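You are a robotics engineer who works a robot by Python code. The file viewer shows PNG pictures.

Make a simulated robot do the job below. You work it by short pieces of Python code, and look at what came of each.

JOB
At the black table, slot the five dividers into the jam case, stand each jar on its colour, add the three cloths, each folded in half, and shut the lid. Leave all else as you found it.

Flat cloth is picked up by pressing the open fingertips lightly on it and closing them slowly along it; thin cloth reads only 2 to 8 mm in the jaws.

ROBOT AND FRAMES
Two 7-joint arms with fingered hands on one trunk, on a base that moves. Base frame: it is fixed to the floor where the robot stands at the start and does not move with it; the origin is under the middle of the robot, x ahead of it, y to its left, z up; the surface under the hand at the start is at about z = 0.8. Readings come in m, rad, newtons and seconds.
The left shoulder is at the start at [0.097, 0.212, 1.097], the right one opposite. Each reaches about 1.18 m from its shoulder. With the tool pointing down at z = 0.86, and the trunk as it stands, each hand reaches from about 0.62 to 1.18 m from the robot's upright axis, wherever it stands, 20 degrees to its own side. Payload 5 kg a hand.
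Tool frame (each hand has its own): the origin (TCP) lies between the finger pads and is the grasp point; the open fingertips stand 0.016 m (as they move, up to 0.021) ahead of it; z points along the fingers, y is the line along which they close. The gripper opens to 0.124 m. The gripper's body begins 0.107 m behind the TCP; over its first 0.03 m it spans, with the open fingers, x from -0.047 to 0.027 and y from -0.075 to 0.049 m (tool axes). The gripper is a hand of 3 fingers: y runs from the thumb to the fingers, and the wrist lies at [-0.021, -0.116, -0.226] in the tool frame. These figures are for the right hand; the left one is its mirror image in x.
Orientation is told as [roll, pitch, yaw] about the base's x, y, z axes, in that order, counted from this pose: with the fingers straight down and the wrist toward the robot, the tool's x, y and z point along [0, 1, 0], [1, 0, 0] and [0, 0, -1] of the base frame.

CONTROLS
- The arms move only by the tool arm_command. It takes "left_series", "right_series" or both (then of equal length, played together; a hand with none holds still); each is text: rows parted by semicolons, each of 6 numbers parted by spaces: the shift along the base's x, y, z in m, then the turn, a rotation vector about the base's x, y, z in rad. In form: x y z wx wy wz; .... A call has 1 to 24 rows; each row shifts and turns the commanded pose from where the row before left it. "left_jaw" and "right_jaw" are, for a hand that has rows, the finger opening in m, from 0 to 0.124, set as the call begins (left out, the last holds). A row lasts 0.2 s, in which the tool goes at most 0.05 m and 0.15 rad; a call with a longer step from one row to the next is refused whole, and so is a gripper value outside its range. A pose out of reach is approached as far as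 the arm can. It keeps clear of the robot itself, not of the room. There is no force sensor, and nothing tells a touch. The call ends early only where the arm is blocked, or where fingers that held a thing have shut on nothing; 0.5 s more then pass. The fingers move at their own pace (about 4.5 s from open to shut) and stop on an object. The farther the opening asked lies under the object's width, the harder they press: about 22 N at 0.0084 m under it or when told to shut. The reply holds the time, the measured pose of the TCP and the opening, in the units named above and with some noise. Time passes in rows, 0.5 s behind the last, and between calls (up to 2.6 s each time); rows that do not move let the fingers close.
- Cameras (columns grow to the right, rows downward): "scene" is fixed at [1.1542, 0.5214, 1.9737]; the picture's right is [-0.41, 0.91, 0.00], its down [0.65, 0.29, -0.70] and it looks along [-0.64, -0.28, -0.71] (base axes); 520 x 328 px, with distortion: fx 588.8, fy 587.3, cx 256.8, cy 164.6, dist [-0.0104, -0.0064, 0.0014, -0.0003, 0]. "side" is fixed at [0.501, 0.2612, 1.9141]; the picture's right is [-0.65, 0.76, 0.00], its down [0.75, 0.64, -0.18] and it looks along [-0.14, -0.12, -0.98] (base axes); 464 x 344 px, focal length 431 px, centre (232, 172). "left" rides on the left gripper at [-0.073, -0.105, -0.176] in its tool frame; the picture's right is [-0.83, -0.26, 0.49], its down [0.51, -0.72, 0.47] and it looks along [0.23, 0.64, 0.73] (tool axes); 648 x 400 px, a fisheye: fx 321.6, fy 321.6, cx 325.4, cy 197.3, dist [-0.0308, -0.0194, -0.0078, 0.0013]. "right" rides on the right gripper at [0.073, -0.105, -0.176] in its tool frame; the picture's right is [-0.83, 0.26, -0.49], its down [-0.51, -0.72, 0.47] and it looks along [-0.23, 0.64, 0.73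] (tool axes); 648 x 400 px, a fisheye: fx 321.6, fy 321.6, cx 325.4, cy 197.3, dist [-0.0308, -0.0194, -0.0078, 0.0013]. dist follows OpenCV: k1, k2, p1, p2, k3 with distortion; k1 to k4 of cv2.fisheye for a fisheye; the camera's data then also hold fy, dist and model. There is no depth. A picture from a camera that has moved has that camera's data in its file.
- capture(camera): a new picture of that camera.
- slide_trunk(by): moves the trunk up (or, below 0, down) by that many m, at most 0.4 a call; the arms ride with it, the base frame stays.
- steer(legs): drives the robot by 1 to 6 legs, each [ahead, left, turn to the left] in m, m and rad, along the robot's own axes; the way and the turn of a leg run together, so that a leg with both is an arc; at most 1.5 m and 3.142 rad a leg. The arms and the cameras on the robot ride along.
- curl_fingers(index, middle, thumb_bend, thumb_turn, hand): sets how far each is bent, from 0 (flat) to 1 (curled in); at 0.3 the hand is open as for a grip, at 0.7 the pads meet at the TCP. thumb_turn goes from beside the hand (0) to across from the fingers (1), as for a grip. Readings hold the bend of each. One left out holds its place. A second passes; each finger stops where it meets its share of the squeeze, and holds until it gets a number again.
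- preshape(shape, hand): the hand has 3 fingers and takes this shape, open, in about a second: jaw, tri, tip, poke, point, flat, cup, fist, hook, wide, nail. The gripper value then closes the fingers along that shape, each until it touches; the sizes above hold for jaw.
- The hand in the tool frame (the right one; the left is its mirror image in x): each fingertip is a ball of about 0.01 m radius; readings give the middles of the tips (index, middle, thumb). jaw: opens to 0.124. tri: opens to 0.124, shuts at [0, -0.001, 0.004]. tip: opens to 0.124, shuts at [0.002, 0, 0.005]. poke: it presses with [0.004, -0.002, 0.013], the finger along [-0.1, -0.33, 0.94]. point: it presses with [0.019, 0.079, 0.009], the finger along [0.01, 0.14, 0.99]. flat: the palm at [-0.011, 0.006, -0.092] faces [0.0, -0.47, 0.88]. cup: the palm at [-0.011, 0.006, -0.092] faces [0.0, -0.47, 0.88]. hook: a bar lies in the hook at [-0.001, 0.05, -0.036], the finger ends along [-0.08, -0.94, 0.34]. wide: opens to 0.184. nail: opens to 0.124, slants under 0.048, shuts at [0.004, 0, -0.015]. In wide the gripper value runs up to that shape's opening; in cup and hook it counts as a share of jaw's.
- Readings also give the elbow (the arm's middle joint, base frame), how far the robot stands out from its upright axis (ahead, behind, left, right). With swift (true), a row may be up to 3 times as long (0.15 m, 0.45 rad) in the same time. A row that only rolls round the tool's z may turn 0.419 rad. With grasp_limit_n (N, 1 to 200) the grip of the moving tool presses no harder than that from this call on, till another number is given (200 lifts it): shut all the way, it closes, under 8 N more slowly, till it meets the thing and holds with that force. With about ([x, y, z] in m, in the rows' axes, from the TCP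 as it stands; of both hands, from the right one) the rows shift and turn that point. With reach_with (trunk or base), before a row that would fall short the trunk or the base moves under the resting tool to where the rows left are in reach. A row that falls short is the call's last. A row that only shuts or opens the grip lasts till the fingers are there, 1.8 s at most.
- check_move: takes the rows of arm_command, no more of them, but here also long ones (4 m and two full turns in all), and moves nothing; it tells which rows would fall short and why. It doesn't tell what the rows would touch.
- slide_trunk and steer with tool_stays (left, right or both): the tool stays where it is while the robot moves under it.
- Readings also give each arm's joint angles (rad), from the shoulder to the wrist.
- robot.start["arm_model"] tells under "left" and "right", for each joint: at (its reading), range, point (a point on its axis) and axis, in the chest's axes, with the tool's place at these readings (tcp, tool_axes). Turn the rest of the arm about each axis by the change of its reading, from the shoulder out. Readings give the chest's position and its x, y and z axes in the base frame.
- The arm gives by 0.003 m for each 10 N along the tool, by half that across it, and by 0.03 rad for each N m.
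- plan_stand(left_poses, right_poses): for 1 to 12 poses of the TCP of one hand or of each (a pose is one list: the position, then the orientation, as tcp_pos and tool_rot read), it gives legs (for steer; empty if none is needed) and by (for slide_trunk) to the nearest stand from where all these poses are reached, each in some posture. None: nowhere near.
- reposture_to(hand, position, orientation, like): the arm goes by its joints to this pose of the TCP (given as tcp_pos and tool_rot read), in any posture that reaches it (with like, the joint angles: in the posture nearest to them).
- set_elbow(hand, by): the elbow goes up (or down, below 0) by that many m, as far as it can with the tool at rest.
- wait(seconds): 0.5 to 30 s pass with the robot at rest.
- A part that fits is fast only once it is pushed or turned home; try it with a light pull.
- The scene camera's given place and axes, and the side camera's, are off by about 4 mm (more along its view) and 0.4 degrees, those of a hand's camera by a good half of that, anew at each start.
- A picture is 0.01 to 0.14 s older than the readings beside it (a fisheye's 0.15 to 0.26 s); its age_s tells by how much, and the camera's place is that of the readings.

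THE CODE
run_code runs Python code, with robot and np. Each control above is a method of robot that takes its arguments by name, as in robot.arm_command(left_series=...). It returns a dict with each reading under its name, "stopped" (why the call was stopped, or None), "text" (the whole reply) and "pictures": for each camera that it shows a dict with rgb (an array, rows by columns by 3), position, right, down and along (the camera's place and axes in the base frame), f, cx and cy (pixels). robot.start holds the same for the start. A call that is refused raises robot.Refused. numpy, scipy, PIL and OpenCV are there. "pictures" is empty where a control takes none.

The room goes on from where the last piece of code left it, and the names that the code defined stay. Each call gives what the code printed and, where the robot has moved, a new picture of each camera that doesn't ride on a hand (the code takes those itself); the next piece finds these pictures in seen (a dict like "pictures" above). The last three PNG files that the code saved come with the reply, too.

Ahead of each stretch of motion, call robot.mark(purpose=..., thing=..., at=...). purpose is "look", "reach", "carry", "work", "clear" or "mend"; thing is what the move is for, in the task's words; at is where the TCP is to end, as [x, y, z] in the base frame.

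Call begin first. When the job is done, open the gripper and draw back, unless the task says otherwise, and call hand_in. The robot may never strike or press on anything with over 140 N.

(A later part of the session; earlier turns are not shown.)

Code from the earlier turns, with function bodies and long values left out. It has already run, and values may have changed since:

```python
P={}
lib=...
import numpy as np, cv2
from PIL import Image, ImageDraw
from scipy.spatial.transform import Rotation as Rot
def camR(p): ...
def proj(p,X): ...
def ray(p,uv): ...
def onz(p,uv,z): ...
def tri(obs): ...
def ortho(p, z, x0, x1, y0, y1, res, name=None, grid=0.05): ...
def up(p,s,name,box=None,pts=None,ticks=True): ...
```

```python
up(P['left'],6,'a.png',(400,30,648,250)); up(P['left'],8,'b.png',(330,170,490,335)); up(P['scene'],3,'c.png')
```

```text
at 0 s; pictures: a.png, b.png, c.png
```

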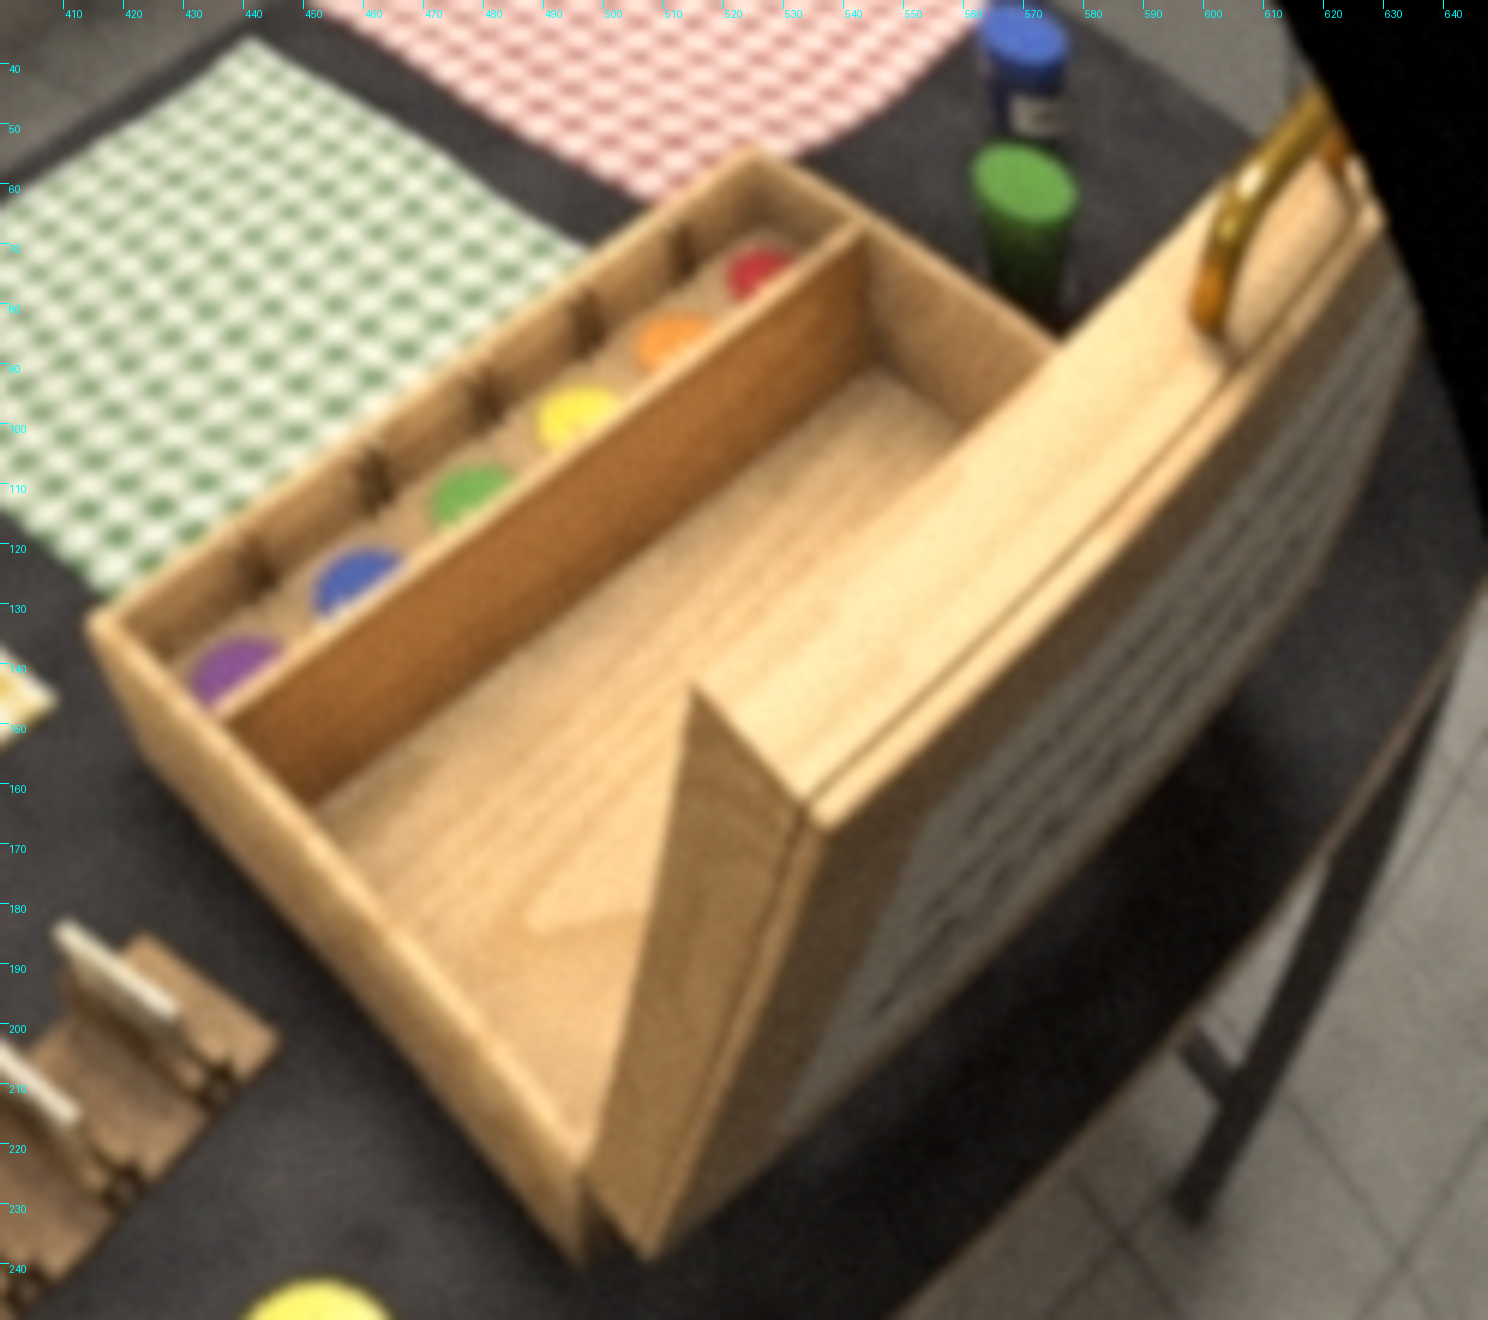

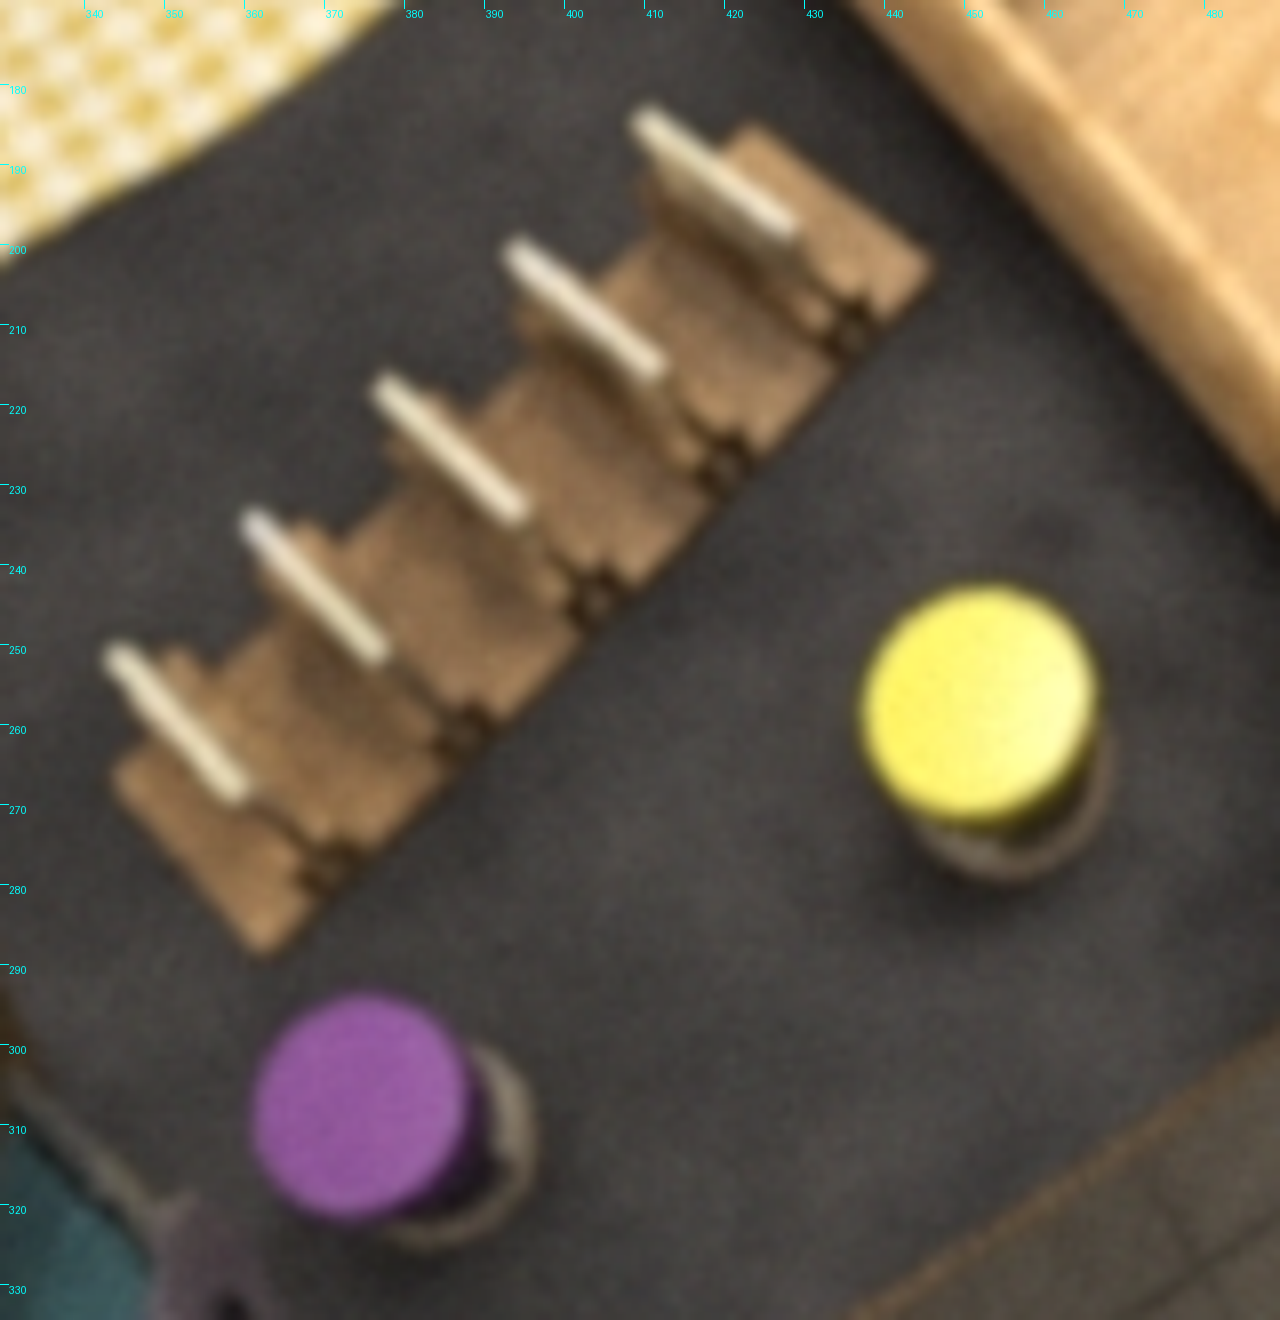

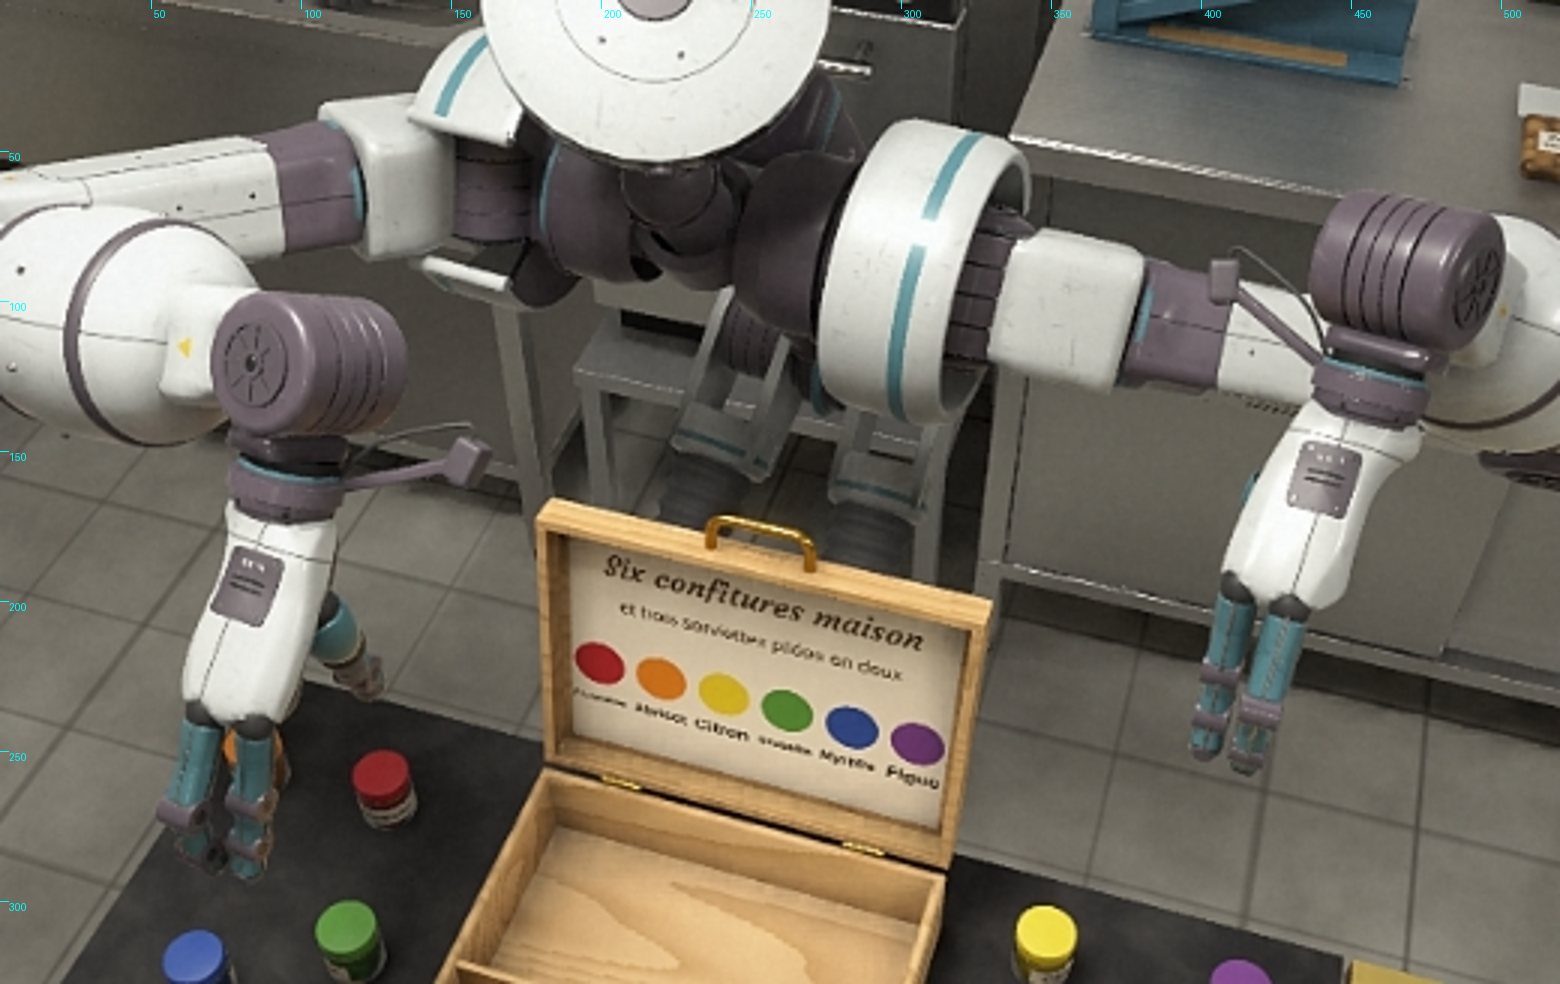

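```python
def px(box,s): return lambda u,v:(box[0]+u/s-.5, box[1]+v/s-.5)
sc=px((130,150),6); sd=px((90,140),6); rt=px((0,150),6); lf=px((400,30),6); lf2=px((330,170),8); sc3=px((0,0),3); sd3=px((0,0),3); rt2=px((0,0),2); l2=px((0,0),2)
S,D,L,R_=P['scene'],P['side'],P['left'],P['right']
OBS={
'FR':[(D,sd(84,789)),(R_,rt(1285,706)),(L,lf(755,148))],
'FL':[(R_,rt(222,101)),(L,lf(84,624))],
'NR':[(S,sc(310,635)),(D,sd(435,315))],
'NL':[(S,sc(1112,850)),(D,sd(1080,768))],
'lidRi':[(S,sc(292,140)),(D,sd(404,103))],
'lidLi':[(S,sc(1192,352)),(D,sd(1224,680)),(L,lf(692,680))],
'lidRo':[(S,sc(325,96)),(D,sd(455,47))],
'lidLo':[(S,sc(1207,300)),(D,sd(1267,610)),(L,lf(822,830))],
'd_red':[(D,sd(213,766)),(R_,rt(1092,804))],
'd_orange':[(D,sd(312,842)),(R_,rt(895,710))],
'd_yellow':[(D,sd(413,915)),(R_,rt(708,609)),(L,lf(582,420))],
'd_green':[(D,sd(514,990)),(R_,rt(537,510))],
'd_blue':[(D,sd(618,1066)),(R_,rt(386,410))],
'd_purple':[(D,sd(721,1144)),(R_,rt(257,316))],
'partR':[(D,sd(190,677)),(R_,rt(1165,928)),(L,lf(862,222)),(S,sc(135,1027))],
'partL':[(D,sd(812,1128)),(R_,rt(123,300)),(L,lf(222,716))],
'j_yellow':[(D,sd(1221,901)),(S,sc(1312,963)),(L,lf2(978,702))],
'j_red':[(D,sd(158,203)),(S,sc3(381,772))],
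'j_green':[(D,sd3(287,677)),(S,sc3(347,926)),(L,lf(1024,181)),(R_,rt2(513,686))],
'j_blue':[(S,sc3(196,957)),(L,lf(1024,34))],
'j_purple':[(D,sd3(1026,972)),(L,lf2(358,1104))],
'g_nr':[(D,sd(134,920)),(R_,rt(1168,577))],
'r_nl':[(D,sd(55,873)),(R_,rt(1310,628))],
'y_nr':[(L,lf(58,703)),(R_,rt(332,111))],
'rack_fr':[(D,sd(908,1172)),(L,lf2(752,122))],
'rack_nr':[(D,sd(964,1034)),(L,lf2(935,265))],
'div1n':[(D,sd(1020,1088)),(L,lf2(795,228))],
'div1f':[(D,sd(977,1212)),(L,lf2(637,112))],
'div2n':[(D,sd(1113,1128)),(L,lf2(662,375))],
'div3n':[(D,sd(1208,1170)),(L,lf2(523,520))],
'hR':[(S,sc(642,193)),(D,sd(738,290))],
'hL':[(S,sc(840,240)),(D,sd(922,415)),(L,lf(1210,330))],
'knot1':[(S,sc(578,1028)),(D,sd(597,705)),(R_,rt(183,768))],
'knot2':[(S,sc(563,867)),(D,sd(626,542)),(R_,rt(538,1020))],
}
del OBS['knot1'],OBS['knot2']
OBS['knotA']=[(D,sd(837,873)),(R_,rt(183,768)),(L,lf(525,925))]
OBS['knotB']=[(S,sc(578,1028)),(D,sd(597,705)),(R_,rt(538,1020))]
OBS['knotC']=[(S,sc(563,867)),(D,sd(626,542)),(R_,rt(582,1312))]
for k,o in OBS.items():
    X,e=tri(o); print(k,np.round(X,4),[list(x) for x in e])
```

```text
FR [0.7382 0.0575 0.8637] [[np.float64(-1.6), np.float64(1.4)], [np.float64(-2.7), np.float64(1.3)], [np.float64(1.1), np.float64(-0.0)]]
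FL [0.713  0.3753 0.8614] [[np.float64(0.0), np.float64(-0.4)], [np.float64(0.3), np.float64(0.2)]]
NR [0.5019 0.0407 0.8743] [[np.float64(-1.1), np.float64(-0.2)], [np.float64(0.9), np.float64(0.4)]]
NL [0.47   0.3525 0.8782] [[np.float64(-0.7), np.float64(0.0)], [np.float64(0.6), np.float64(0.2)]]
lidRi [0.4576 0.0342 1.101 ] [[np.float64(-0.5), np.float64(-0.1)], [np.float64(0.6), np.float64(0.2)]]
lidLi [0.4275 0.3484 1.106 ] [[np.float64(-0.2), np.float64(0.2)], [np.float64(0.4), np.float64(-0.2)], [np.float64(-0.1), np.float64(-0.5)]]
lidRo [0.4331 0.0335 1.0994] [[np.float64(-0.4), np.float64(-0.1)], [np.float64(0.5), np.float64(0.2)]]
lidLo [0.4019 0.3456 1.1024] [[np.float64(0.1), np.float64(0.5)], [np.float64(0.5), np.float64(-0.1)], [np.float64(1.1), np.float64(-1.2)]]
d_red [0.7017 0.0854 0.8401] [[np.float64(-1.6), np.float64(0.8)], [np.float64(-2.2), np.float64(1.9)]]
d_orange [0.6989 0.1358 0.8316] [[np.float64(-1.4), np.float64(0.9)], [np.float64(-1.7), np.float64(1.9)]]
d_yellow [0.6942 0.1877 0.8378] [[np.float64(-1.6), np.float64(1.8)], [np.float64(-2.4), np.float64(0.3)], [np.float64(2.0), np.float64(0.6)]]
d_green [0.6886 0.2375 0.8327] [[np.float64(-1.3), np.float64(1.1)], [np.float64(-1.5), np.float64(2.1)]]
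d_blue [0.6836 0.2887 0.8325] [[np.float64(-1.3), np.float64(1.3)], [np.float64(-1.6), np.float64(2.3)]]
d_purple [0.6791 0.3398 0.8321] [[np.float64(-1.3), np.float64(1.3)], [np.float64(-1.4), np.float64(2.2)]]
partR [0.675  0.0638 0.8746] [[np.float64(-0.3), np.float64(1.3)], [np.float64(-5.7), np.float64(1.6)], [np.float64(1.1), np.float64(-0.5)], [np.float64(-3.0), np.float64(0.6)]]
partL [0.6479 0.3595 0.8679] [[np.float64(-1.9), np.float64(1.9)], [np.float64(-2.0), np.float64(2.4)], [np.float64(0.4), np.float64(0.5)]]
j_yellow [0.4721 0.4304 0.8566] [[np.float64(1.0), np.float64(0.3)], [np.float64(-0.8), np.float64(0.2)], [np.float64(0.3), np.float64(-0.3)]]
j_red [ 0.5424 -0.084   0.8498] [[np.float64(1.0), np.float64(0.4)], [np.float64(-1.1), np.float64(-0.3)]]
j_green [ 0.6713 -0.0328  0.8526] [[np.float64(0.3), np.float64(1.1)], [np.float64(-2.6), np.float64(0.5)], [np.float64(1.1), np.float64(-0.8)], [np.float64(-4.5), np.float64(1.0)]]
j_blue [ 0.7326 -0.1124  0.8524] [[np.float64(0.0), np.float64(0.0)], [np.float64(0.0), np.float64(-0.0)]]
j_purple [0.4587 0.5645 0.8584] [[np.float64(0.8), np.float64(0.6)], [np.float64(1.4), np.float64(-0.5)]]
g_nr [0.7744 0.0967 0.8053] [[np.float64(-1.7), np.float64(0.4)], [np.float64(-2.3), np.float64(1.1)]]
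r_nl [0.7807 0.0588 0.8088] [[np.float64(-1.7), np.float64(0.1)], [np.float64(-2.5), np.float64(0.7)]]
y_nr [0.756  0.3899 0.7877] [[np.float64(0.1), np.float64(0.0)], [np.float64(0.0), np.float64(-0.1)]]
rack_fr [0.6376 0.4081 0.8114] [[np.float64(0.4), np.float64(0.7)], [np.float64(1.0), np.float64(-0.2)]]
rack_nr [0.582  0.3904 0.809 ] [[np.float64(0.3), np.float64(0.6)], [np.float64(0.8), np.float64(-0.1)]]
div1n [0.5797 0.4148 0.8562] [[np.float64(0.4), np.float64(0.6)], [np.float64(1.0), np.float64(-0.2)]]
div1f [0.6256 0.4312 0.8556] [[np.float64(0.2), np.float64(0.4)], [np.float64(0.6), np.float64(-0.1)]]
div2n [0.5677 0.4528 0.8534] [[np.float64(0.5), np.float64(0.8)], [np.float64(1.2), np.float64(-0.3)]]
div3n [0.5555 0.4912 0.8523] [[np.float64(0.6), np.float64(0.7)], [np.float64(1.2), np.float64(-0.3)]]
hR [0.4337 0.1557 1.1037] [[np.float64(-0.4), np.float64(-0.0)], [np.float64(0.4), np.float64(0.1)]]
hL [0.426  0.2255 1.1018] [[np.float64(0.0), np.float64(0.6)], [np.float64(0.4), np.float64(0.2)], [np.float64(1.1), np.float64(-0.7)]]
knotA [0.5733 0.3081 0.7996] [[np.float64(-1.6), np.float64(1.8)], [np.float64(-1.4), np.float64(1.1)], [np.float64(1.3), np.float64(1.0)]]
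knotB [0.5827 0.1867 0.8096] [[np.float64(-2.7), np.float64(1.5)], [np.float64(-0.7), np.float64(0.6)], [np.float64(-4.4), np.float64(2.2)]]
knotC [0.5233 0.1506 0.8067] [[np.float64(-2.8), np.float64(1.7)], [np.float64(-0.5), np.float64(0.3)], [np.float64(-4.3), np.float64(2.1)]]
at 0 s; pictures: none, as the robot has not moved
```

```python
lib2=r'''
from scipy.optimize import least_squares
R0=np.array([[0,1,0],[1,0,0],[0,0,-1.]]).T
def toolR(rpy): return Rot.from_euler('xyz',rpy).as_matrix()@R0
def rpyOf(Rm): return Rot.from_matrix(Rm@R0.T).as_euler('xyz')
def adj(p,dp,dr):
    q=dict(p); Rm=Rot.from_rotvec(dr).as_matrix()
    q['position']=np.array(p['position'])+dp
    C=camR(p)
    for i,k in enumerate(('right','down','along')): q[k]=Rm@C[i]
    return q
AM=robot.start['arm_model']
def fk(hand,q,chest_p,chest_ax):
    m=AM[hand]; T=np.eye(4); pts=[]; axs=[]
    for i in range(7):
        a=np.array(m['axis'][i]); a=a/np.linalg.norm(a); p=np.array(m['point'][i])
        pts.append(T[:3,:3]@p+T[:3,3]); axs.append(T[:3,:3]@a)
        Ri=Rot.from_rotvec(a*(q[i]-m['at'][i])).as_matrix(); Ti=np.eye(4); Ti[:3,:3]=Ri; Ti[:3,3]=p-Ri@p
        T=T@Ti
    C=np.array(chest_ax).T; c=np.array(chest_p)
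    tcp=C@(T[:3,:3]@np.array(m['tcp'])+T[:3,3])+c
    Rm=C@T[:3,:3]@np.array(m['tool_axes']).T
    return tcp,Rm,np.array([C@p+c for p in pts]),np.array([C@a for a in axs])
'''
open('lib2.py','w').write(lib2); exec(lib2)
st=robot.start
for h in('left','right'):
    t,Rm,pts,axs=fk(h,st[h+'_joint angles'],st['chest position'],st['chest axes']); print(h,np.round(t,4),np.round(rpyOf(Rm),3)); print(np.round(pts,3)); print(np.round(axs,2))
cams=[S,D,L,R_]; sig=[(0.004,0.007),(0.004,0.007),(0.003,0.005),(0.003,0.005)]
names=list(OBS); X0=np.array([tri(OBS[k])[0] for k in names])
def res(x):
    cs=[adj(c,x[6*i:6*i+3],x[6*i+3:6*i+6]) for i,c in enumerate(cams)]
    X=x[24:].reshape(-1,3); r=[]
    for i in range(4): r+=list(x[6*i:6*i+3]/sig[i][0])+list(x[6*i+3:6*i+6]/sig[i][1])
    for j,k in enumerate(names):
        for p,uv in OBS[k]:
            i=[id(c) for c in cams].index(id(p)); r+=list((proj(cs[i],X[j])-uv)/0.5)
    return np.array(r)
sol=least_squares(res,np.r_[np.zeros(24),X0.ravel()],loss='soft_l1',x_scale=0.01)
print(np.round(sol.x[:24].reshape(4,6),4),np.sqrt(np.mean(sol.fun**2)))
LM={k:v for k,v in zip(names,sol.x[24:].reshape(-1,3))}
for k,v in LM.items(): print(k,np.round(v,4))
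CA={n:adj(c,sol.x[6*i:6*i+3],sol.x[6*i+3:6*i+6]) for i,(n,c) in enumerate(zip(['scene','side','left','right'],cams))}
```

```text
left [0.4105 0.5119 1.129 ] [ 0.003 -0.003  0.001]
[[0.097 0.128 1.097]
 [0.097 0.212 1.097]
 [0.063 0.35  1.076]
 [0.008 0.681 1.051]
 [0.105 0.656 1.156]
 [0.294 0.532 1.354]
 [0.327 0.533 1.311]]
[[-0.   -1.    0.  ]
 [ 0.55 -0.   -0.84]
 [ 0.23 -0.96  0.15]
 [ 0.74  0.07 -0.66]
 [-0.63  0.41 -0.66]
 [-0.33 -0.91 -0.25]
 [-0.6  -0.    0.8 ]]
right [ 6.9760e-01 -2.0000e-04  1.0938e+00] [ 0.001  0.003 -0.01 ]
[[ 0.097 -0.128  1.097]
 [ 0.097 -0.212  1.097]
 [ 0.213 -0.29   1.128]
 [ 0.501 -0.443  1.212]
 [ 0.55  -0.312  1.255]
 [ 0.582 -0.021  1.32 ]
 [ 0.615 -0.021  1.276]]
[[-0.   -1.    0.  ]
 [ 0.26 -0.   -0.97]
 [ 0.81 -0.54  0.22]
 [-0.36 -0.17  0.92]
 [ 0.11  0.97  0.22]
 [ 0.78 -0.22  0.59]
 [ 0.6  -0.   -0.8 ]]
[[ 0.0018  0.0006  0.0028 -0.0057 -0.0066 -0.0037]
 [ 0.0003 -0.005  -0.002   0.0039 -0.0024  0.0022]
 [ 0.0013 -0.0006 -0.0015 -0.0045  0.002  -0.0027]
 [-0.0033  0.0028  0.0012  0.0017  0.0035  0.0061]] 0.4721292331495566
FR [0.7357 0.0593 0.867 ]
FL [0.7038 0.3733 0.8702]
NR [0.5058 0.0376 0.8708]
NL [0.4732 0.35   0.8705]
lidRi [0.4606 0.0315 1.0988]
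lidLi [0.4298 0.3456 1.1013]
lidRo [0.4362 0.0309 1.0971]
lidLo [0.4041 0.3433 1.097 ]
d_red [0.6995 0.0879 0.8458]
d_orange [0.6957 0.1379 0.8405]
d_yellow [0.6904 0.188  0.8433]
d_green [0.685  0.2379 0.8425]
d_blue [0.6801 0.2884 0.8423]
d_purple [0.6754 0.3389 0.8415]
partR [0.6764 0.0622 0.8721]
partL [0.6444 0.3584 0.8738]
j_yellow [0.4751 0.428  0.8476]
j_red [ 0.5468 -0.087   0.848 ]
j_green [ 0.6725 -0.0353  0.8493]
j_blue [ 0.7361 -0.1217  0.8476]
j_purple [0.4605 0.564  0.8529]
g_nr [0.7745 0.0991 0.8018]
r_nl [0.7834 0.0602 0.7983]
y_nr [0.7453 0.3874 0.7988]
rack_fr [0.6398 0.4061 0.8076]
rack_nr [0.5839 0.3883 0.8054]
div1n [0.5818 0.4129 0.8525]
div1f [0.6277 0.4291 0.8519]
div2n [0.5699 0.4512 0.8493]
div3n [0.5577 0.4899 0.8478]
hR [0.4363 0.1528 1.0997]
hL [0.4282 0.2224 1.098 ]
knotA [0.5705 0.3072 0.8075]
knotB [0.584  0.1862 0.8081]
knotC [0.5245 0.1498 0.8056]
at 0 s; pictures: none, as the robot has not moved
```

```python
lib3=r'''
from scipy.spatial.transform import Slerp
STATE={'r':robot.start}
CMD={h:[np.array(robot.start[h+'_tcp_pos']),toolR(robot.start[h+'_tool_rot'])] for h in('left','right')}
def rowstr(rows): return '; '.join(' '.join('%.5f'%v for v in r) for r in rows)
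def pose(h):
    r=STATE['r']; return np.array(r[h+'_tcp_pos']),toolR(r[h+'_tool_rot'])
def sync(h): CMD[h]=list(pose(h))
def asR(o): 
    o=np.asarray(o,float); return o if o.shape==(3,3) else toolR(o)
def segrows(p0,R0_,wps,v=0.04,w=0.12):
    # wps: (pos, orient or None[, step or ('n',k)])
    out=[]; p=np.array(p0,float); Rm=R0_
    for wp in wps:
        p1=np.array(wp[0],float); R1=Rm if wp[1] is None else asR(wp[1])
        rv=Rot.from_matrix(R1@Rm.T).as_rotvec(); s=wp[2] if len(wp)>2 else v
        if isinstance(s,int): n=s
        else: n=max(1,int(np.ceil(max(np.linalg.norm(p1-p)/s,np.linalg.norm(rv)/w)-1e-6)))
        out+=[np.r_[(p1-p)/n,rv/n]]*n; p=p1; Rm=R1
    return out
def endpose(p,Rm,rows):
    p=p.copy()
    for r in rows: p=p+r[:3]; Rm=Rot.from_rotvec(r[3:]).as_matrix()@Rm
    return p,Rm
def show(r,hs=('left','right')):
    print('t',r['clock'],'stopped',r['stopped'])
    for h in hs: print(h,r[h+'_tcp_pos'],r[h+'_tool_rot'],'gap',r[h+'_finger_gap'],'elbow',r[h+'_elbow'],'q',r[h+'_joint angles'])
def play(left=None,right=None,quiet=False,**kw):
    n=max(len(left or []),len(right or [])); z=np.zeros(6)
    rows={h:(list(x)+[z]*(n-len(x))) for h,x in(('left',left),('right',right)) if x is not None}
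    for i in range(0,n,24):
        a=dict(kw) if i==0 else {k:v for k,v in kw.items() if not k.endswith('jaw')}
        for h in rows: a[h+'_series']=rowstr(rows[h][i:i+24])
        r=robot.arm_command(**a); STATE['r']=r
        for h in rows: CMD[h]=list(endpose(CMD[h][0],CMD[h][1],rows[h][i:i+24]))
        if r['stopped']:
            print('STOP',r['text'][:900])
            for h in rows: sync(h)
            break
    if not quiet:
        show(r,list(rows))
        for h in rows:
            p,Rm=pose(h); print('  err',np.round((p-CMD[h][0])*1000,1),np.round(Rot.from_matrix(Rm@CMD[h][1].T).as_rotvec(),3))
    return r
def go(left=None,right=None,v=0.04,w=0.12,**kw):
    return play(left=None if left is None else segrows(*CMD['left'],left,v,w),right=None if right is None else segrows(*CMD['right'],right,v,w),**kw)
def chk(left=None,right=None):
    a={}
    for h,x in(('left',left),('right',right)):
        if x is not None: a[h+'_series']=rowstr(segrows(*CMD[h],[(w[0],w[1],1) for w in x]))
    r=robot.check_move(**a); print(r['text'][:1200]); return r
def cap(c):
    r=robot.capture(camera=c); p=dict(r['pictures'][c])
    if c in('left','right'):
        rr=r if c+'_tcp_pos' in r else STATE['r']
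        p['tcp']=np.array(rr[c+'_tcp_pos']); p['R']=toolR(rr[c+'_tool_rot'])
    p['name']=c
    return p
'''
open('lib3.py','w').write(lib3); exec(lib3)
ends=[((795,228),(637,112)),((662,375),(510,245)),((523,520),(378,380)),((385,662),(246,515)),((243,797),(110,650))]
DIV=[]
for n,f in ends:
    a=onz(CA['left'],lf2(*n),0.851); b=onz(CA['left'],lf2(*f),0.851); DIV.append((a+b)/2)
    print(np.round((a+b)/2,4),np.round(np.linalg.norm(b-a),4),np.degrees(np.arctan2(*(b-a)[1::-1])))
d=np.radians
r=chk(left=[([0.555,0.575,0.93],[0,0,d(-72.4)]),([0.555,0.575,0.845],None),([0.555,0.575,0.95],None),([0.698,0.113,0.95],[0,0,d(-84.5)]),([0.698,0.113,0.88],None)])
print({k:v for k,v in r.items() if k!='text'})
```

```text
[0.6054 0.4207 0.851 ] 0.0481 19.196649338165795
[0.5922 0.4589 0.851 ] 0.0488 17.89627170849207
[0.5795 0.4972 0.851 ] 0.049 17.415760846652923
[0.5667 0.5347 0.851 ] 0.0491 17.655676777197478
[0.5545 0.5727 0.851 ] 0.0483 19.034129128852054
every row is in reach
left fingertips at the last pose, as now bent (base frame): [[0.696, 0.041, 0.876], [0.721, 0.043, 0.875], [0.691, 0.185, 0.878]]
{'stopped': None, 'every row is in reach': '', 'left fingertips at the last pose, as now bent (base frame)': [[0.696, 0.041, 0.876], [0.721, 0.043, 0.875], [0.691, 0.185, 0.878]], 'pictures': {}}
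at 0 s; pictures: scene, side
```

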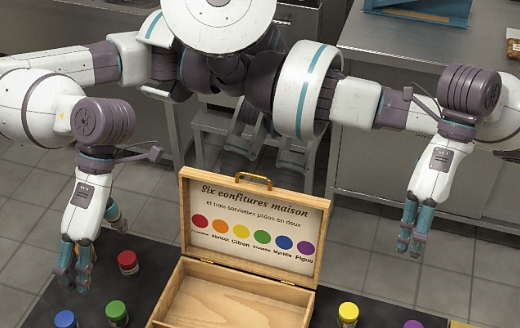

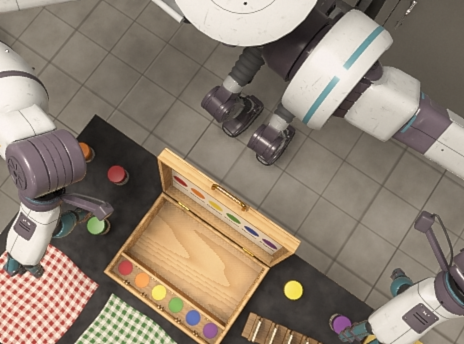

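```python
YR=d(-72.3)
robot.mark(purpose='reach',thing='first divider',at=[0.5545,0.5727,0.846])
r=go(left=[([0.5545,0.5727,0.97],[0,0,YR])],left_jaw=0.024)
print(r['left_fingertips'],r['chest position'])
L1=cap('left'); up(L1,2,'a.png'); print({k:v for k,v in L1.items() if k!='rgb'})
```

```text
t 2.9 stopped None
left [0.5541, 0.5722, 0.9704] [-0.003, -0.005, -1.258] gap 0.0241 elbow [0.1089, 0.691, 1.093] q [-0.447, 1.517, 1.3, 1.707, 2.169, -1.529, -1.112]
  err [-0.4 -0.5  0.4] [-0.006  0.001  0.004]
[[-0.0086, 0.0223, 0.0049], [0.0151, 0.021, 0.0045], [0.0003, -0.022, 0.003]] [0.08, -0.0001, 1.1089]
{'position': array([0.4527, 0.6488, 1.1455]), 'right': array([-0.8717, -0.0077, -0.4898]), 'down': array([ 0.2604,  0.8397, -0.4766]), 'along': array([ 0.415, -0.543, -0.73 ]), 'f': 321.6, 'cx': 325.4, 'cy': 197.3, 'fy': 321.6, 'dist': array([-0.0308, -0.0194, -0.0078,  0.0013]), 'model': 'fisheye', 'age_s': 0.165, 'tcp': array([0.5541, 0.5722, 0.9704]), 'R': array([[ 0.95147714,  0.30771663, -0.00131584],
       [ 0.30770482, -0.95146491, -0.0056805 ],
       [-0.00299996,  0.00499998, -0.999983  ]]), 'name': 'left'}
at 3 s; pictures: scene, side, a.png
```

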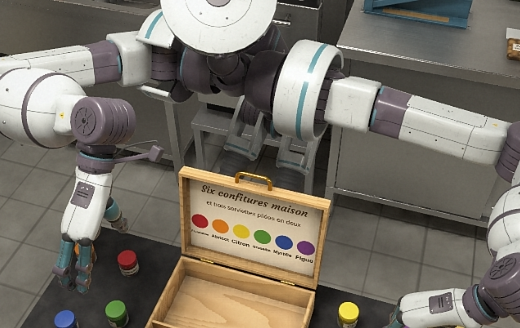

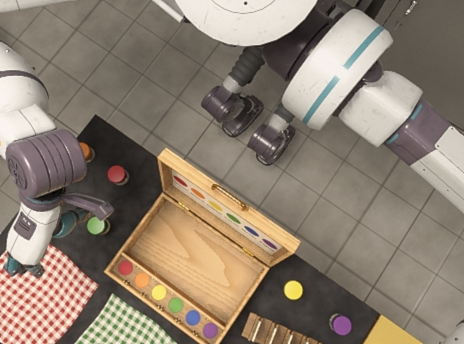

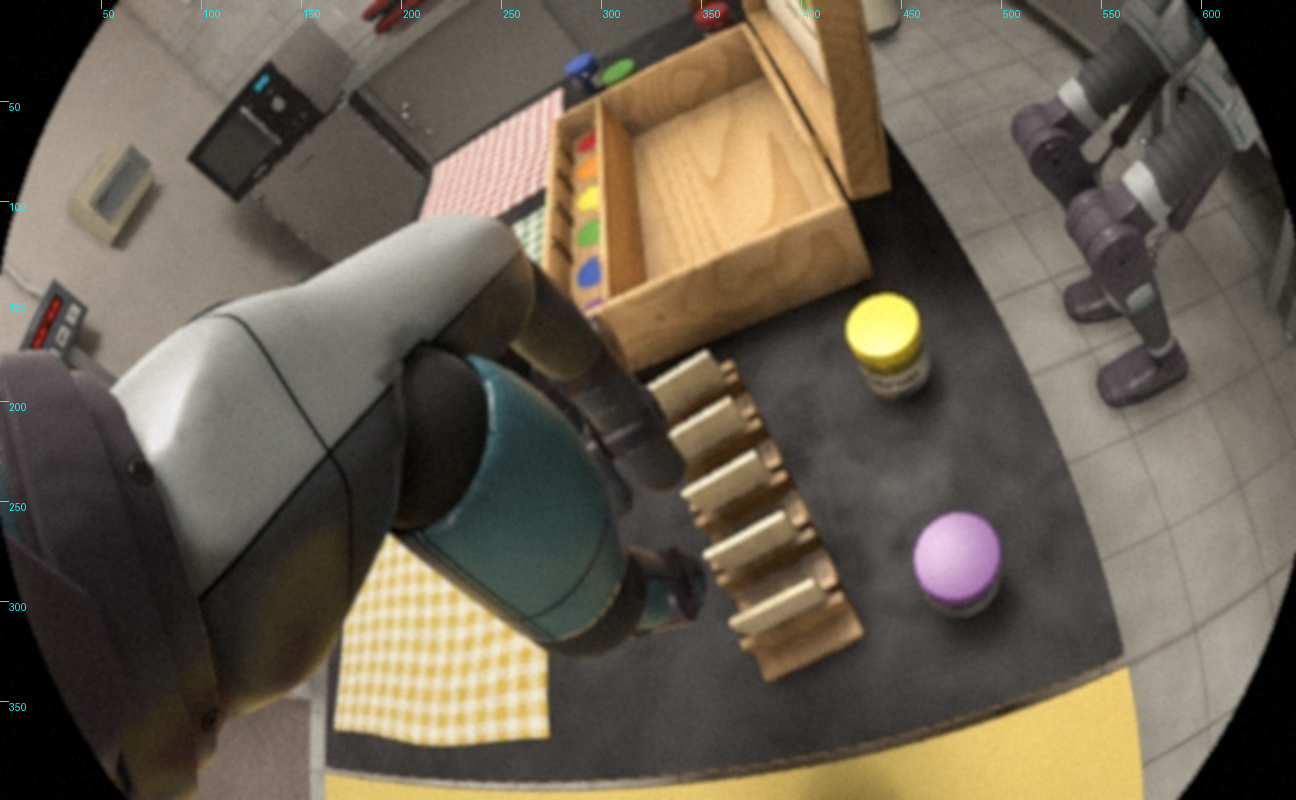

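```python
def capN(c,n=4):
    ps=[cap(c) for i in range(n)]; p=dict(ps[0])
    p['rgb']=np.mean([q['rgb'] for q in ps],0).round().astype(np.uint8)
    for k in('position','right','down','along'): p[k]=np.mean([q[k] for q in ps],0)
    if 'tcp' in p: p['tcp']=np.mean([q['tcp'] for q in ps],0); p['R']=Rot.from_matrix([q['R'] for q in ps]).mean().as_matrix()
    return p
L1=capN('left'); print(robot.capture(camera='left').keys())
ur=np.array([np.cos(d(17.7)),np.sin(d(17.7)),0])
pts=[c+s*0.0243*ur for c in DIV for s in(-1,1)]
up(L1,8,'a.png',(290,160,450,350),pts=pts)
up(L1,6,'b.png',(260,0,480,200),pts=[LM[k] for k in('FR','FL','NR','NL','d_red','d_blue','partR','partL','j_yellow')])
```

```text
dict_keys(['stopped', 'text', 'taken', 'pictures'])
at 3 s; pictures: a.png, b.png
```

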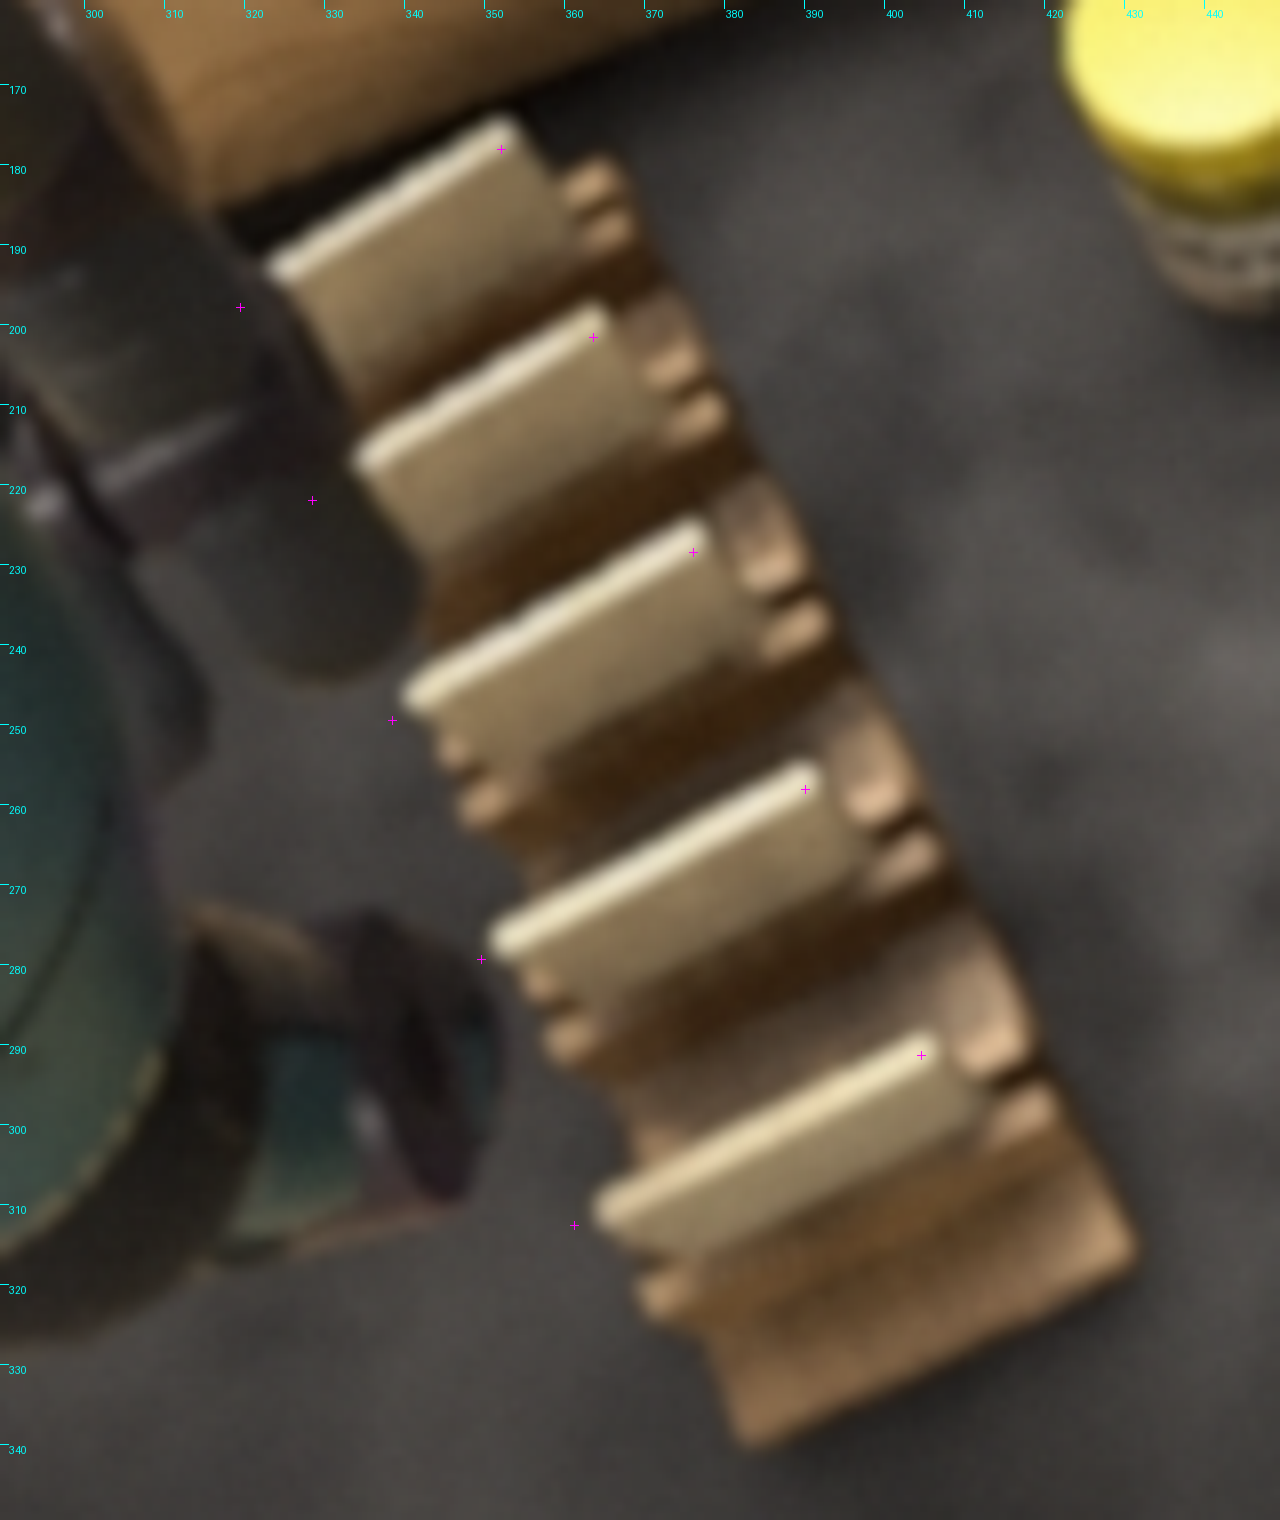

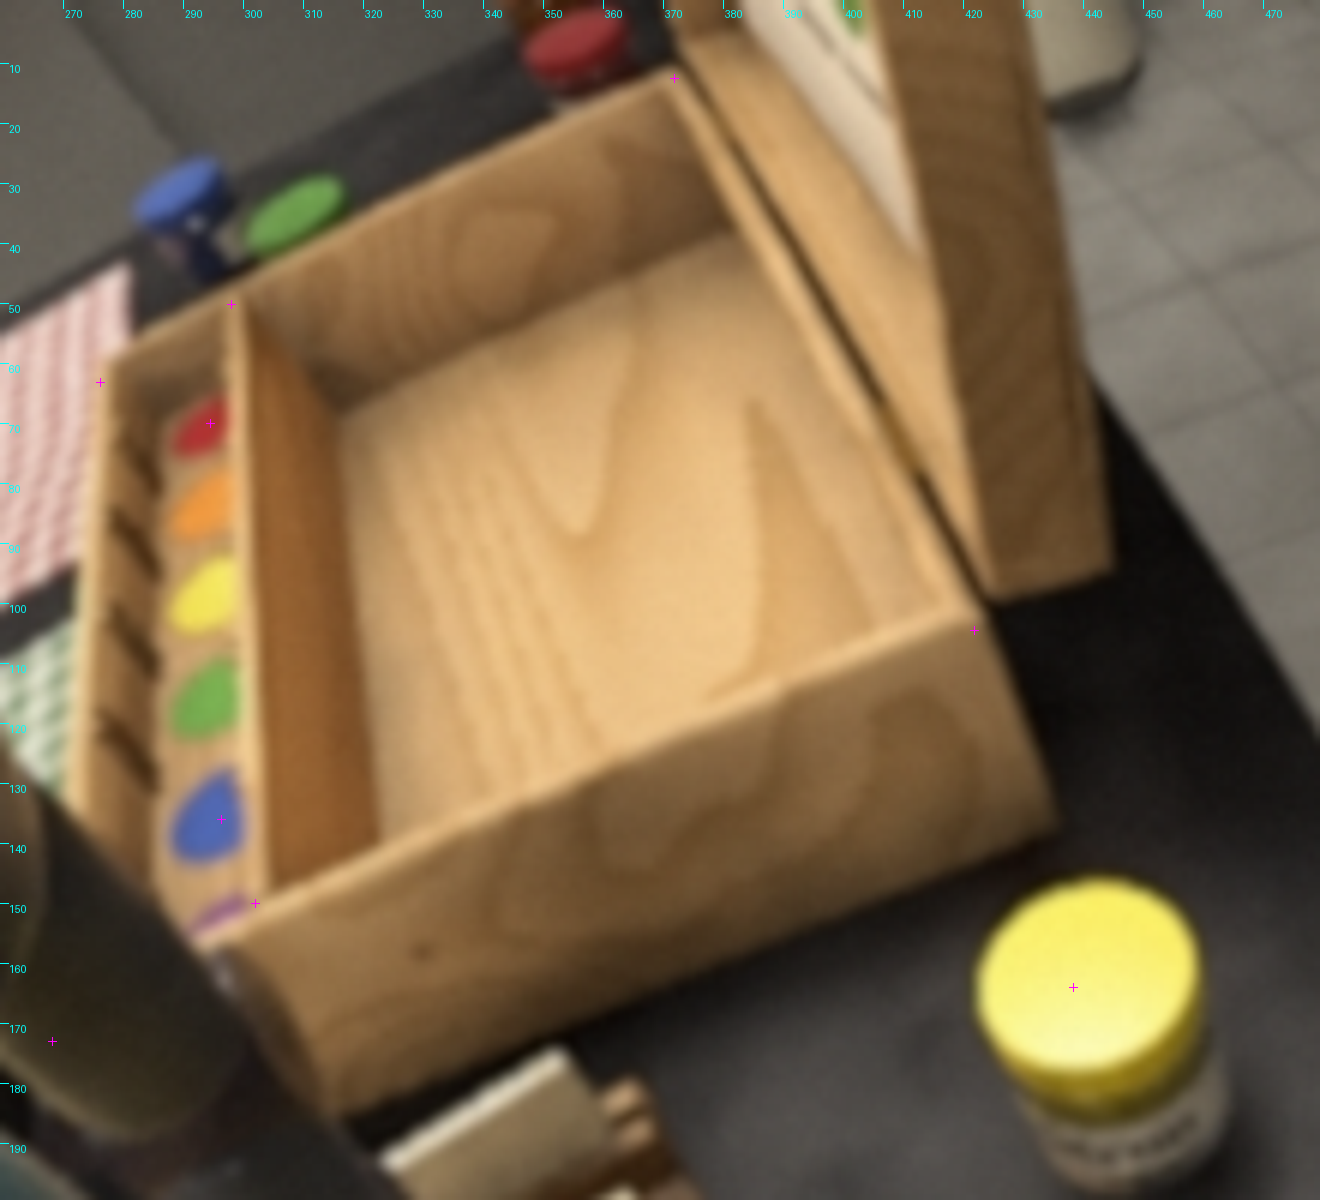

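```python
lib4=r'''
VIEWS={}   # name -> (cam dict, mount key, posture group)
OB={}      # landmark -> list of (view, uv, sigma)
def addobs(view,d_,sig=0.5):
    for k,uv in d_.items():
        OB[k]=[o for o in OB.get(k,[]) if o[0]!=view]+[(view,np.array(uv,float),sig)]
def adjc(p,m):   # correction in the camera's own axes
    C=camR(p); return adj(p,C.T@m[:3],C.T@m[3:])
def adjt(p,g):   # posture error: shift, and turn about the tcp
    Rm=Rot.from_rotvec(g[3:]).as_matrix(); t=p['tcp']
    return adj(p,t+Rm@(p['position']-t)+g[:3]-p['position'],g[3:])
MOUNT={k:np.zeros(6) for k in('scene','side','left','right')}; POST={}; CAM={}
def ba(extra=None,verbose=True):
    ms=list(MOUNT); gs=sorted({v[2] for v in VIEWS.values() if v[2]}); ls=[k for k in OB if len(OB[k])>1]
    def cams(x):
        out={}
        for n,(p,m,g) in VIEWS.items():
            q=adjc(p,x[6*ms.index(m):][:6])
            if g: q=adjt(q,x[24+6*gs.index(g):][:6])
            out[n]=q
        return out
    n0=24+6*len(gs)
    x0=np.r_[np.concatenate([MOUNT[m] for m in ms]),np.concatenate([POST.get(g,np.zeros(6)) for g in gs])]
    c=cams(x0); X0=np.array([tri([(c[v],uv) for v,uv,s in OB[k]])[0] for k in ls])
    byv={n:[(j,uv,s) for j,k in enumerate(ls) for v,uv,s in OB[k] if v==n] for n in VIEWS}
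    byv={n:(np.array([a[0] for a in o]),np.array([a[1] for a in o]),np.array([a[2] for a in o])[:,None]) for n,o in byv.items() if o}
    pri=np.r_[np.tile([.003,.003,.005,.005,.005,.005],2),np.tile([.0015,.0015,.0025,.003,.003,.003],2),np.tile([.002,.002,.002,.004,.004,.004],len(gs))]
    def res(x):
        c=cams(x); X=x[n0:].reshape(-1,3); r=[x[:n0]/pri]
        for n,(j,uv,s) in byv.items():
            e=((proj(c[n],X[j])-uv)/s).ravel(); r.append(np.sign(e)*np.sqrt(8*(np.sqrt(1+e*e/4)-1)))
        if extra: r.append(np.array(extra(dict(zip(ls,X)))))
        return np.concatenate(r)
    sol=least_squares(res,np.r_[x0,X0.ravel()],x_scale=0.01)
    for i,m in enumerate(ms): MOUNT[m]=sol.x[6*i:6*i+6]
    for i,g in enumerate(gs): POST[g]=sol.x[24+6*i:30+6*i]
    CAM.update(cams(sol.x)); LM.update(dict(zip(ls,sol.x[n0:].reshape(-1,3))))
    if verbose:
        print('rms',np.sqrt(np.mean(sol.fun**2)))
        for m in ms: print('mount',m,np.round(MOUNT[m]*1000,1))
        for g in gs: print('post',g,np.round(POST[g]*1000,1))
        for k in ls:
            for v,uv,s in OB[k]:
                e=proj(CAM[v],LM[k])-uv
                if np.linalg.norm(e)>1.5: print(' off',k,v,np.round(e,1))
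def told(p): return adjc(p,MOUNT[p['name']])
'''
open('lib4.py','w').write(lib4); exec(lib4)
for h,p in(('left',L),('right',R_)):
    p['tcp']=np.array(st[h+'_tcp_pos']); p['R']=toolR(st[h+'_tool_rot']); p['name']=h
VIEWS.update({'S':(S,'scene',None),'D':(D,'side',None),'L0':(L,'left','l0'),'R0':(R_,'right','r0'),'L1':(L1,'left','lrack')})
nm={id(S):'S',id(D):'D',id(L):'L0',id(R_):'R0'}
for k,o in OBS.items():
    for p,uv in o: addobs(nm[id(p)],{k:uv},0.8 if k in('partR','partL','knotA','knotB','knotC','hL','hR','j_purple') else 0.5)
addobs('L0',{'div2f':lf2(510,245),'div3f':lf2(378,380),'div4n':lf2(385,662),'div4f':lf2(246,515),'div5n':lf2(243,797),'div5f':lf2(110,650),'rack_nl':lf2(260,962),'rack_fl':lf2(108,775),'j_purple':lf2(358,1104),'lidLb':lf(650,1265)})
a=px((290,160),8); b=px((260,0),6)
addobs('L1',{'div1n':a(512,125),'div2n':a(603,310),'div3n':a(701,529),'div4n':a(815,771),'div5n':a(934,1043),'div3f':a(407,701),'div4f':a(493,945),'div5f':a(598,1215),'rack_nl':a(1140,1253),'rack_fl':a(743,1453),
 'NR':b(673,68),'NL':b(980,610),'FR':b(108,360),'j_yellow':b(1088,975),'j_green':b(294,214),'j_blue':b(179,192),'j_red':b(574,44),'knotB':b(578,537),'knotC':b(753,398),'lidLb':b(1115,570),'j_purple':(957.5/2-.5,552/2-.5)})
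def extra(X):
    r=[]
    for g in(['FR','FL','NR','NL'],['d_'+c for c in('red','orange','yellow','green','blue','purple')],[k for k in X if k.startswith('j_')],[k for k in X if k.startswith('div')],['g_nr','r_nl','y_nr'],[k for k in X if k.startswith('rack')],[k for k in X if k.startswith('knot')]):
        z=np.array([X[k][2] for k in g]); r+=list((z-z.mean())/0.0005)
    return r
ba(extra)
for k,v in LM.items(): print(k,np.round(v,4))
```

```text
rms 0.4860700586722004
mount scene [-0.1 -0.1 -3.5 -2.  -2.6  6.3]
mount side [-2.7 -2.3  2.7 -3.4  0.7 -3.1]
mount left [-0.2  0.5  0.5  0.4  1.7 -0.3]
mount right [-1.2  0.2 -3.1 -0.  -3.2 -1.1]
post l0 [-0.2 -1.3  0.3 -3.1  1.6 -2.3]
post lrack [ 1.9  0.8 -0.8 -1.1 -0.5  0.5]
post r0 [-2.1  2.   0.3  1.6  2.   3.9]
FR [0.7321 0.0605 0.8731]
FL [0.7019 0.3735 0.8731]
NR [0.5056 0.0386 0.8734]
NL [0.4723 0.3501 0.8734]
lidRi [0.4599 0.0322 1.1   ]
lidLi [0.4287 0.3459 1.1026]
lidRo [0.4354 0.0316 1.0984]
lidLo [0.403  0.3436 1.0983]
d_red [0.6987 0.0887 0.8446]
d_orange [0.6937 0.1384 0.8446]
d_yellow [0.6892 0.1888 0.8446]
d_green [0.6835 0.2384 0.8446]
d_blue [0.6785 0.2888 0.8446]
d_purple [0.6737 0.3389 0.8446]
partR [0.6751 0.0629 0.8735]
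partL [0.643  0.3589 0.8761]
j_yellow [0.4735 0.4286 0.8493]
j_red [ 0.5462 -0.0857  0.8492]
j_green [ 0.6713 -0.0348  0.8496]
j_blue [ 0.735  -0.1205  0.8493]
j_purple [0.4603 0.566  0.8495]
g_nr [0.7737 0.0999 0.8011]
r_nl [0.7814 0.0612 0.801 ]
y_nr [0.7437 0.3878 0.801 ]
rack_fr [0.6392 0.4064 0.8074]
rack_nr [0.5824 0.3886 0.8074]
div1n [0.5806 0.4131 0.8535]
div1f [0.6264 0.4295 0.8534]
div2n [0.5676 0.451  0.8534]
div3n [0.5554 0.4895 0.8533]
hR [0.4355 0.1534 1.1012]
hL [0.4271 0.2227 1.0993]
knotA [0.5694 0.3078 0.8086]
knotB [0.5836 0.1872 0.8087]
knotC [0.523  0.1506 0.8085]
div3f [0.6005 0.5048 0.8534]
div4n [0.5425 0.5275 0.8534]
div4f [0.5883 0.5425 0.8534]
div5n [0.5305 0.5656 0.8533]
div5f [0.575  0.5807 0.8534]
rack_nl [0.5161 0.5875 0.8074]
rack_fl [0.5736 0.6069 0.8073]
lidLb [0.4423 0.3467 0.8699]
at 3 s; pictures: none, as the robot has not moved
```

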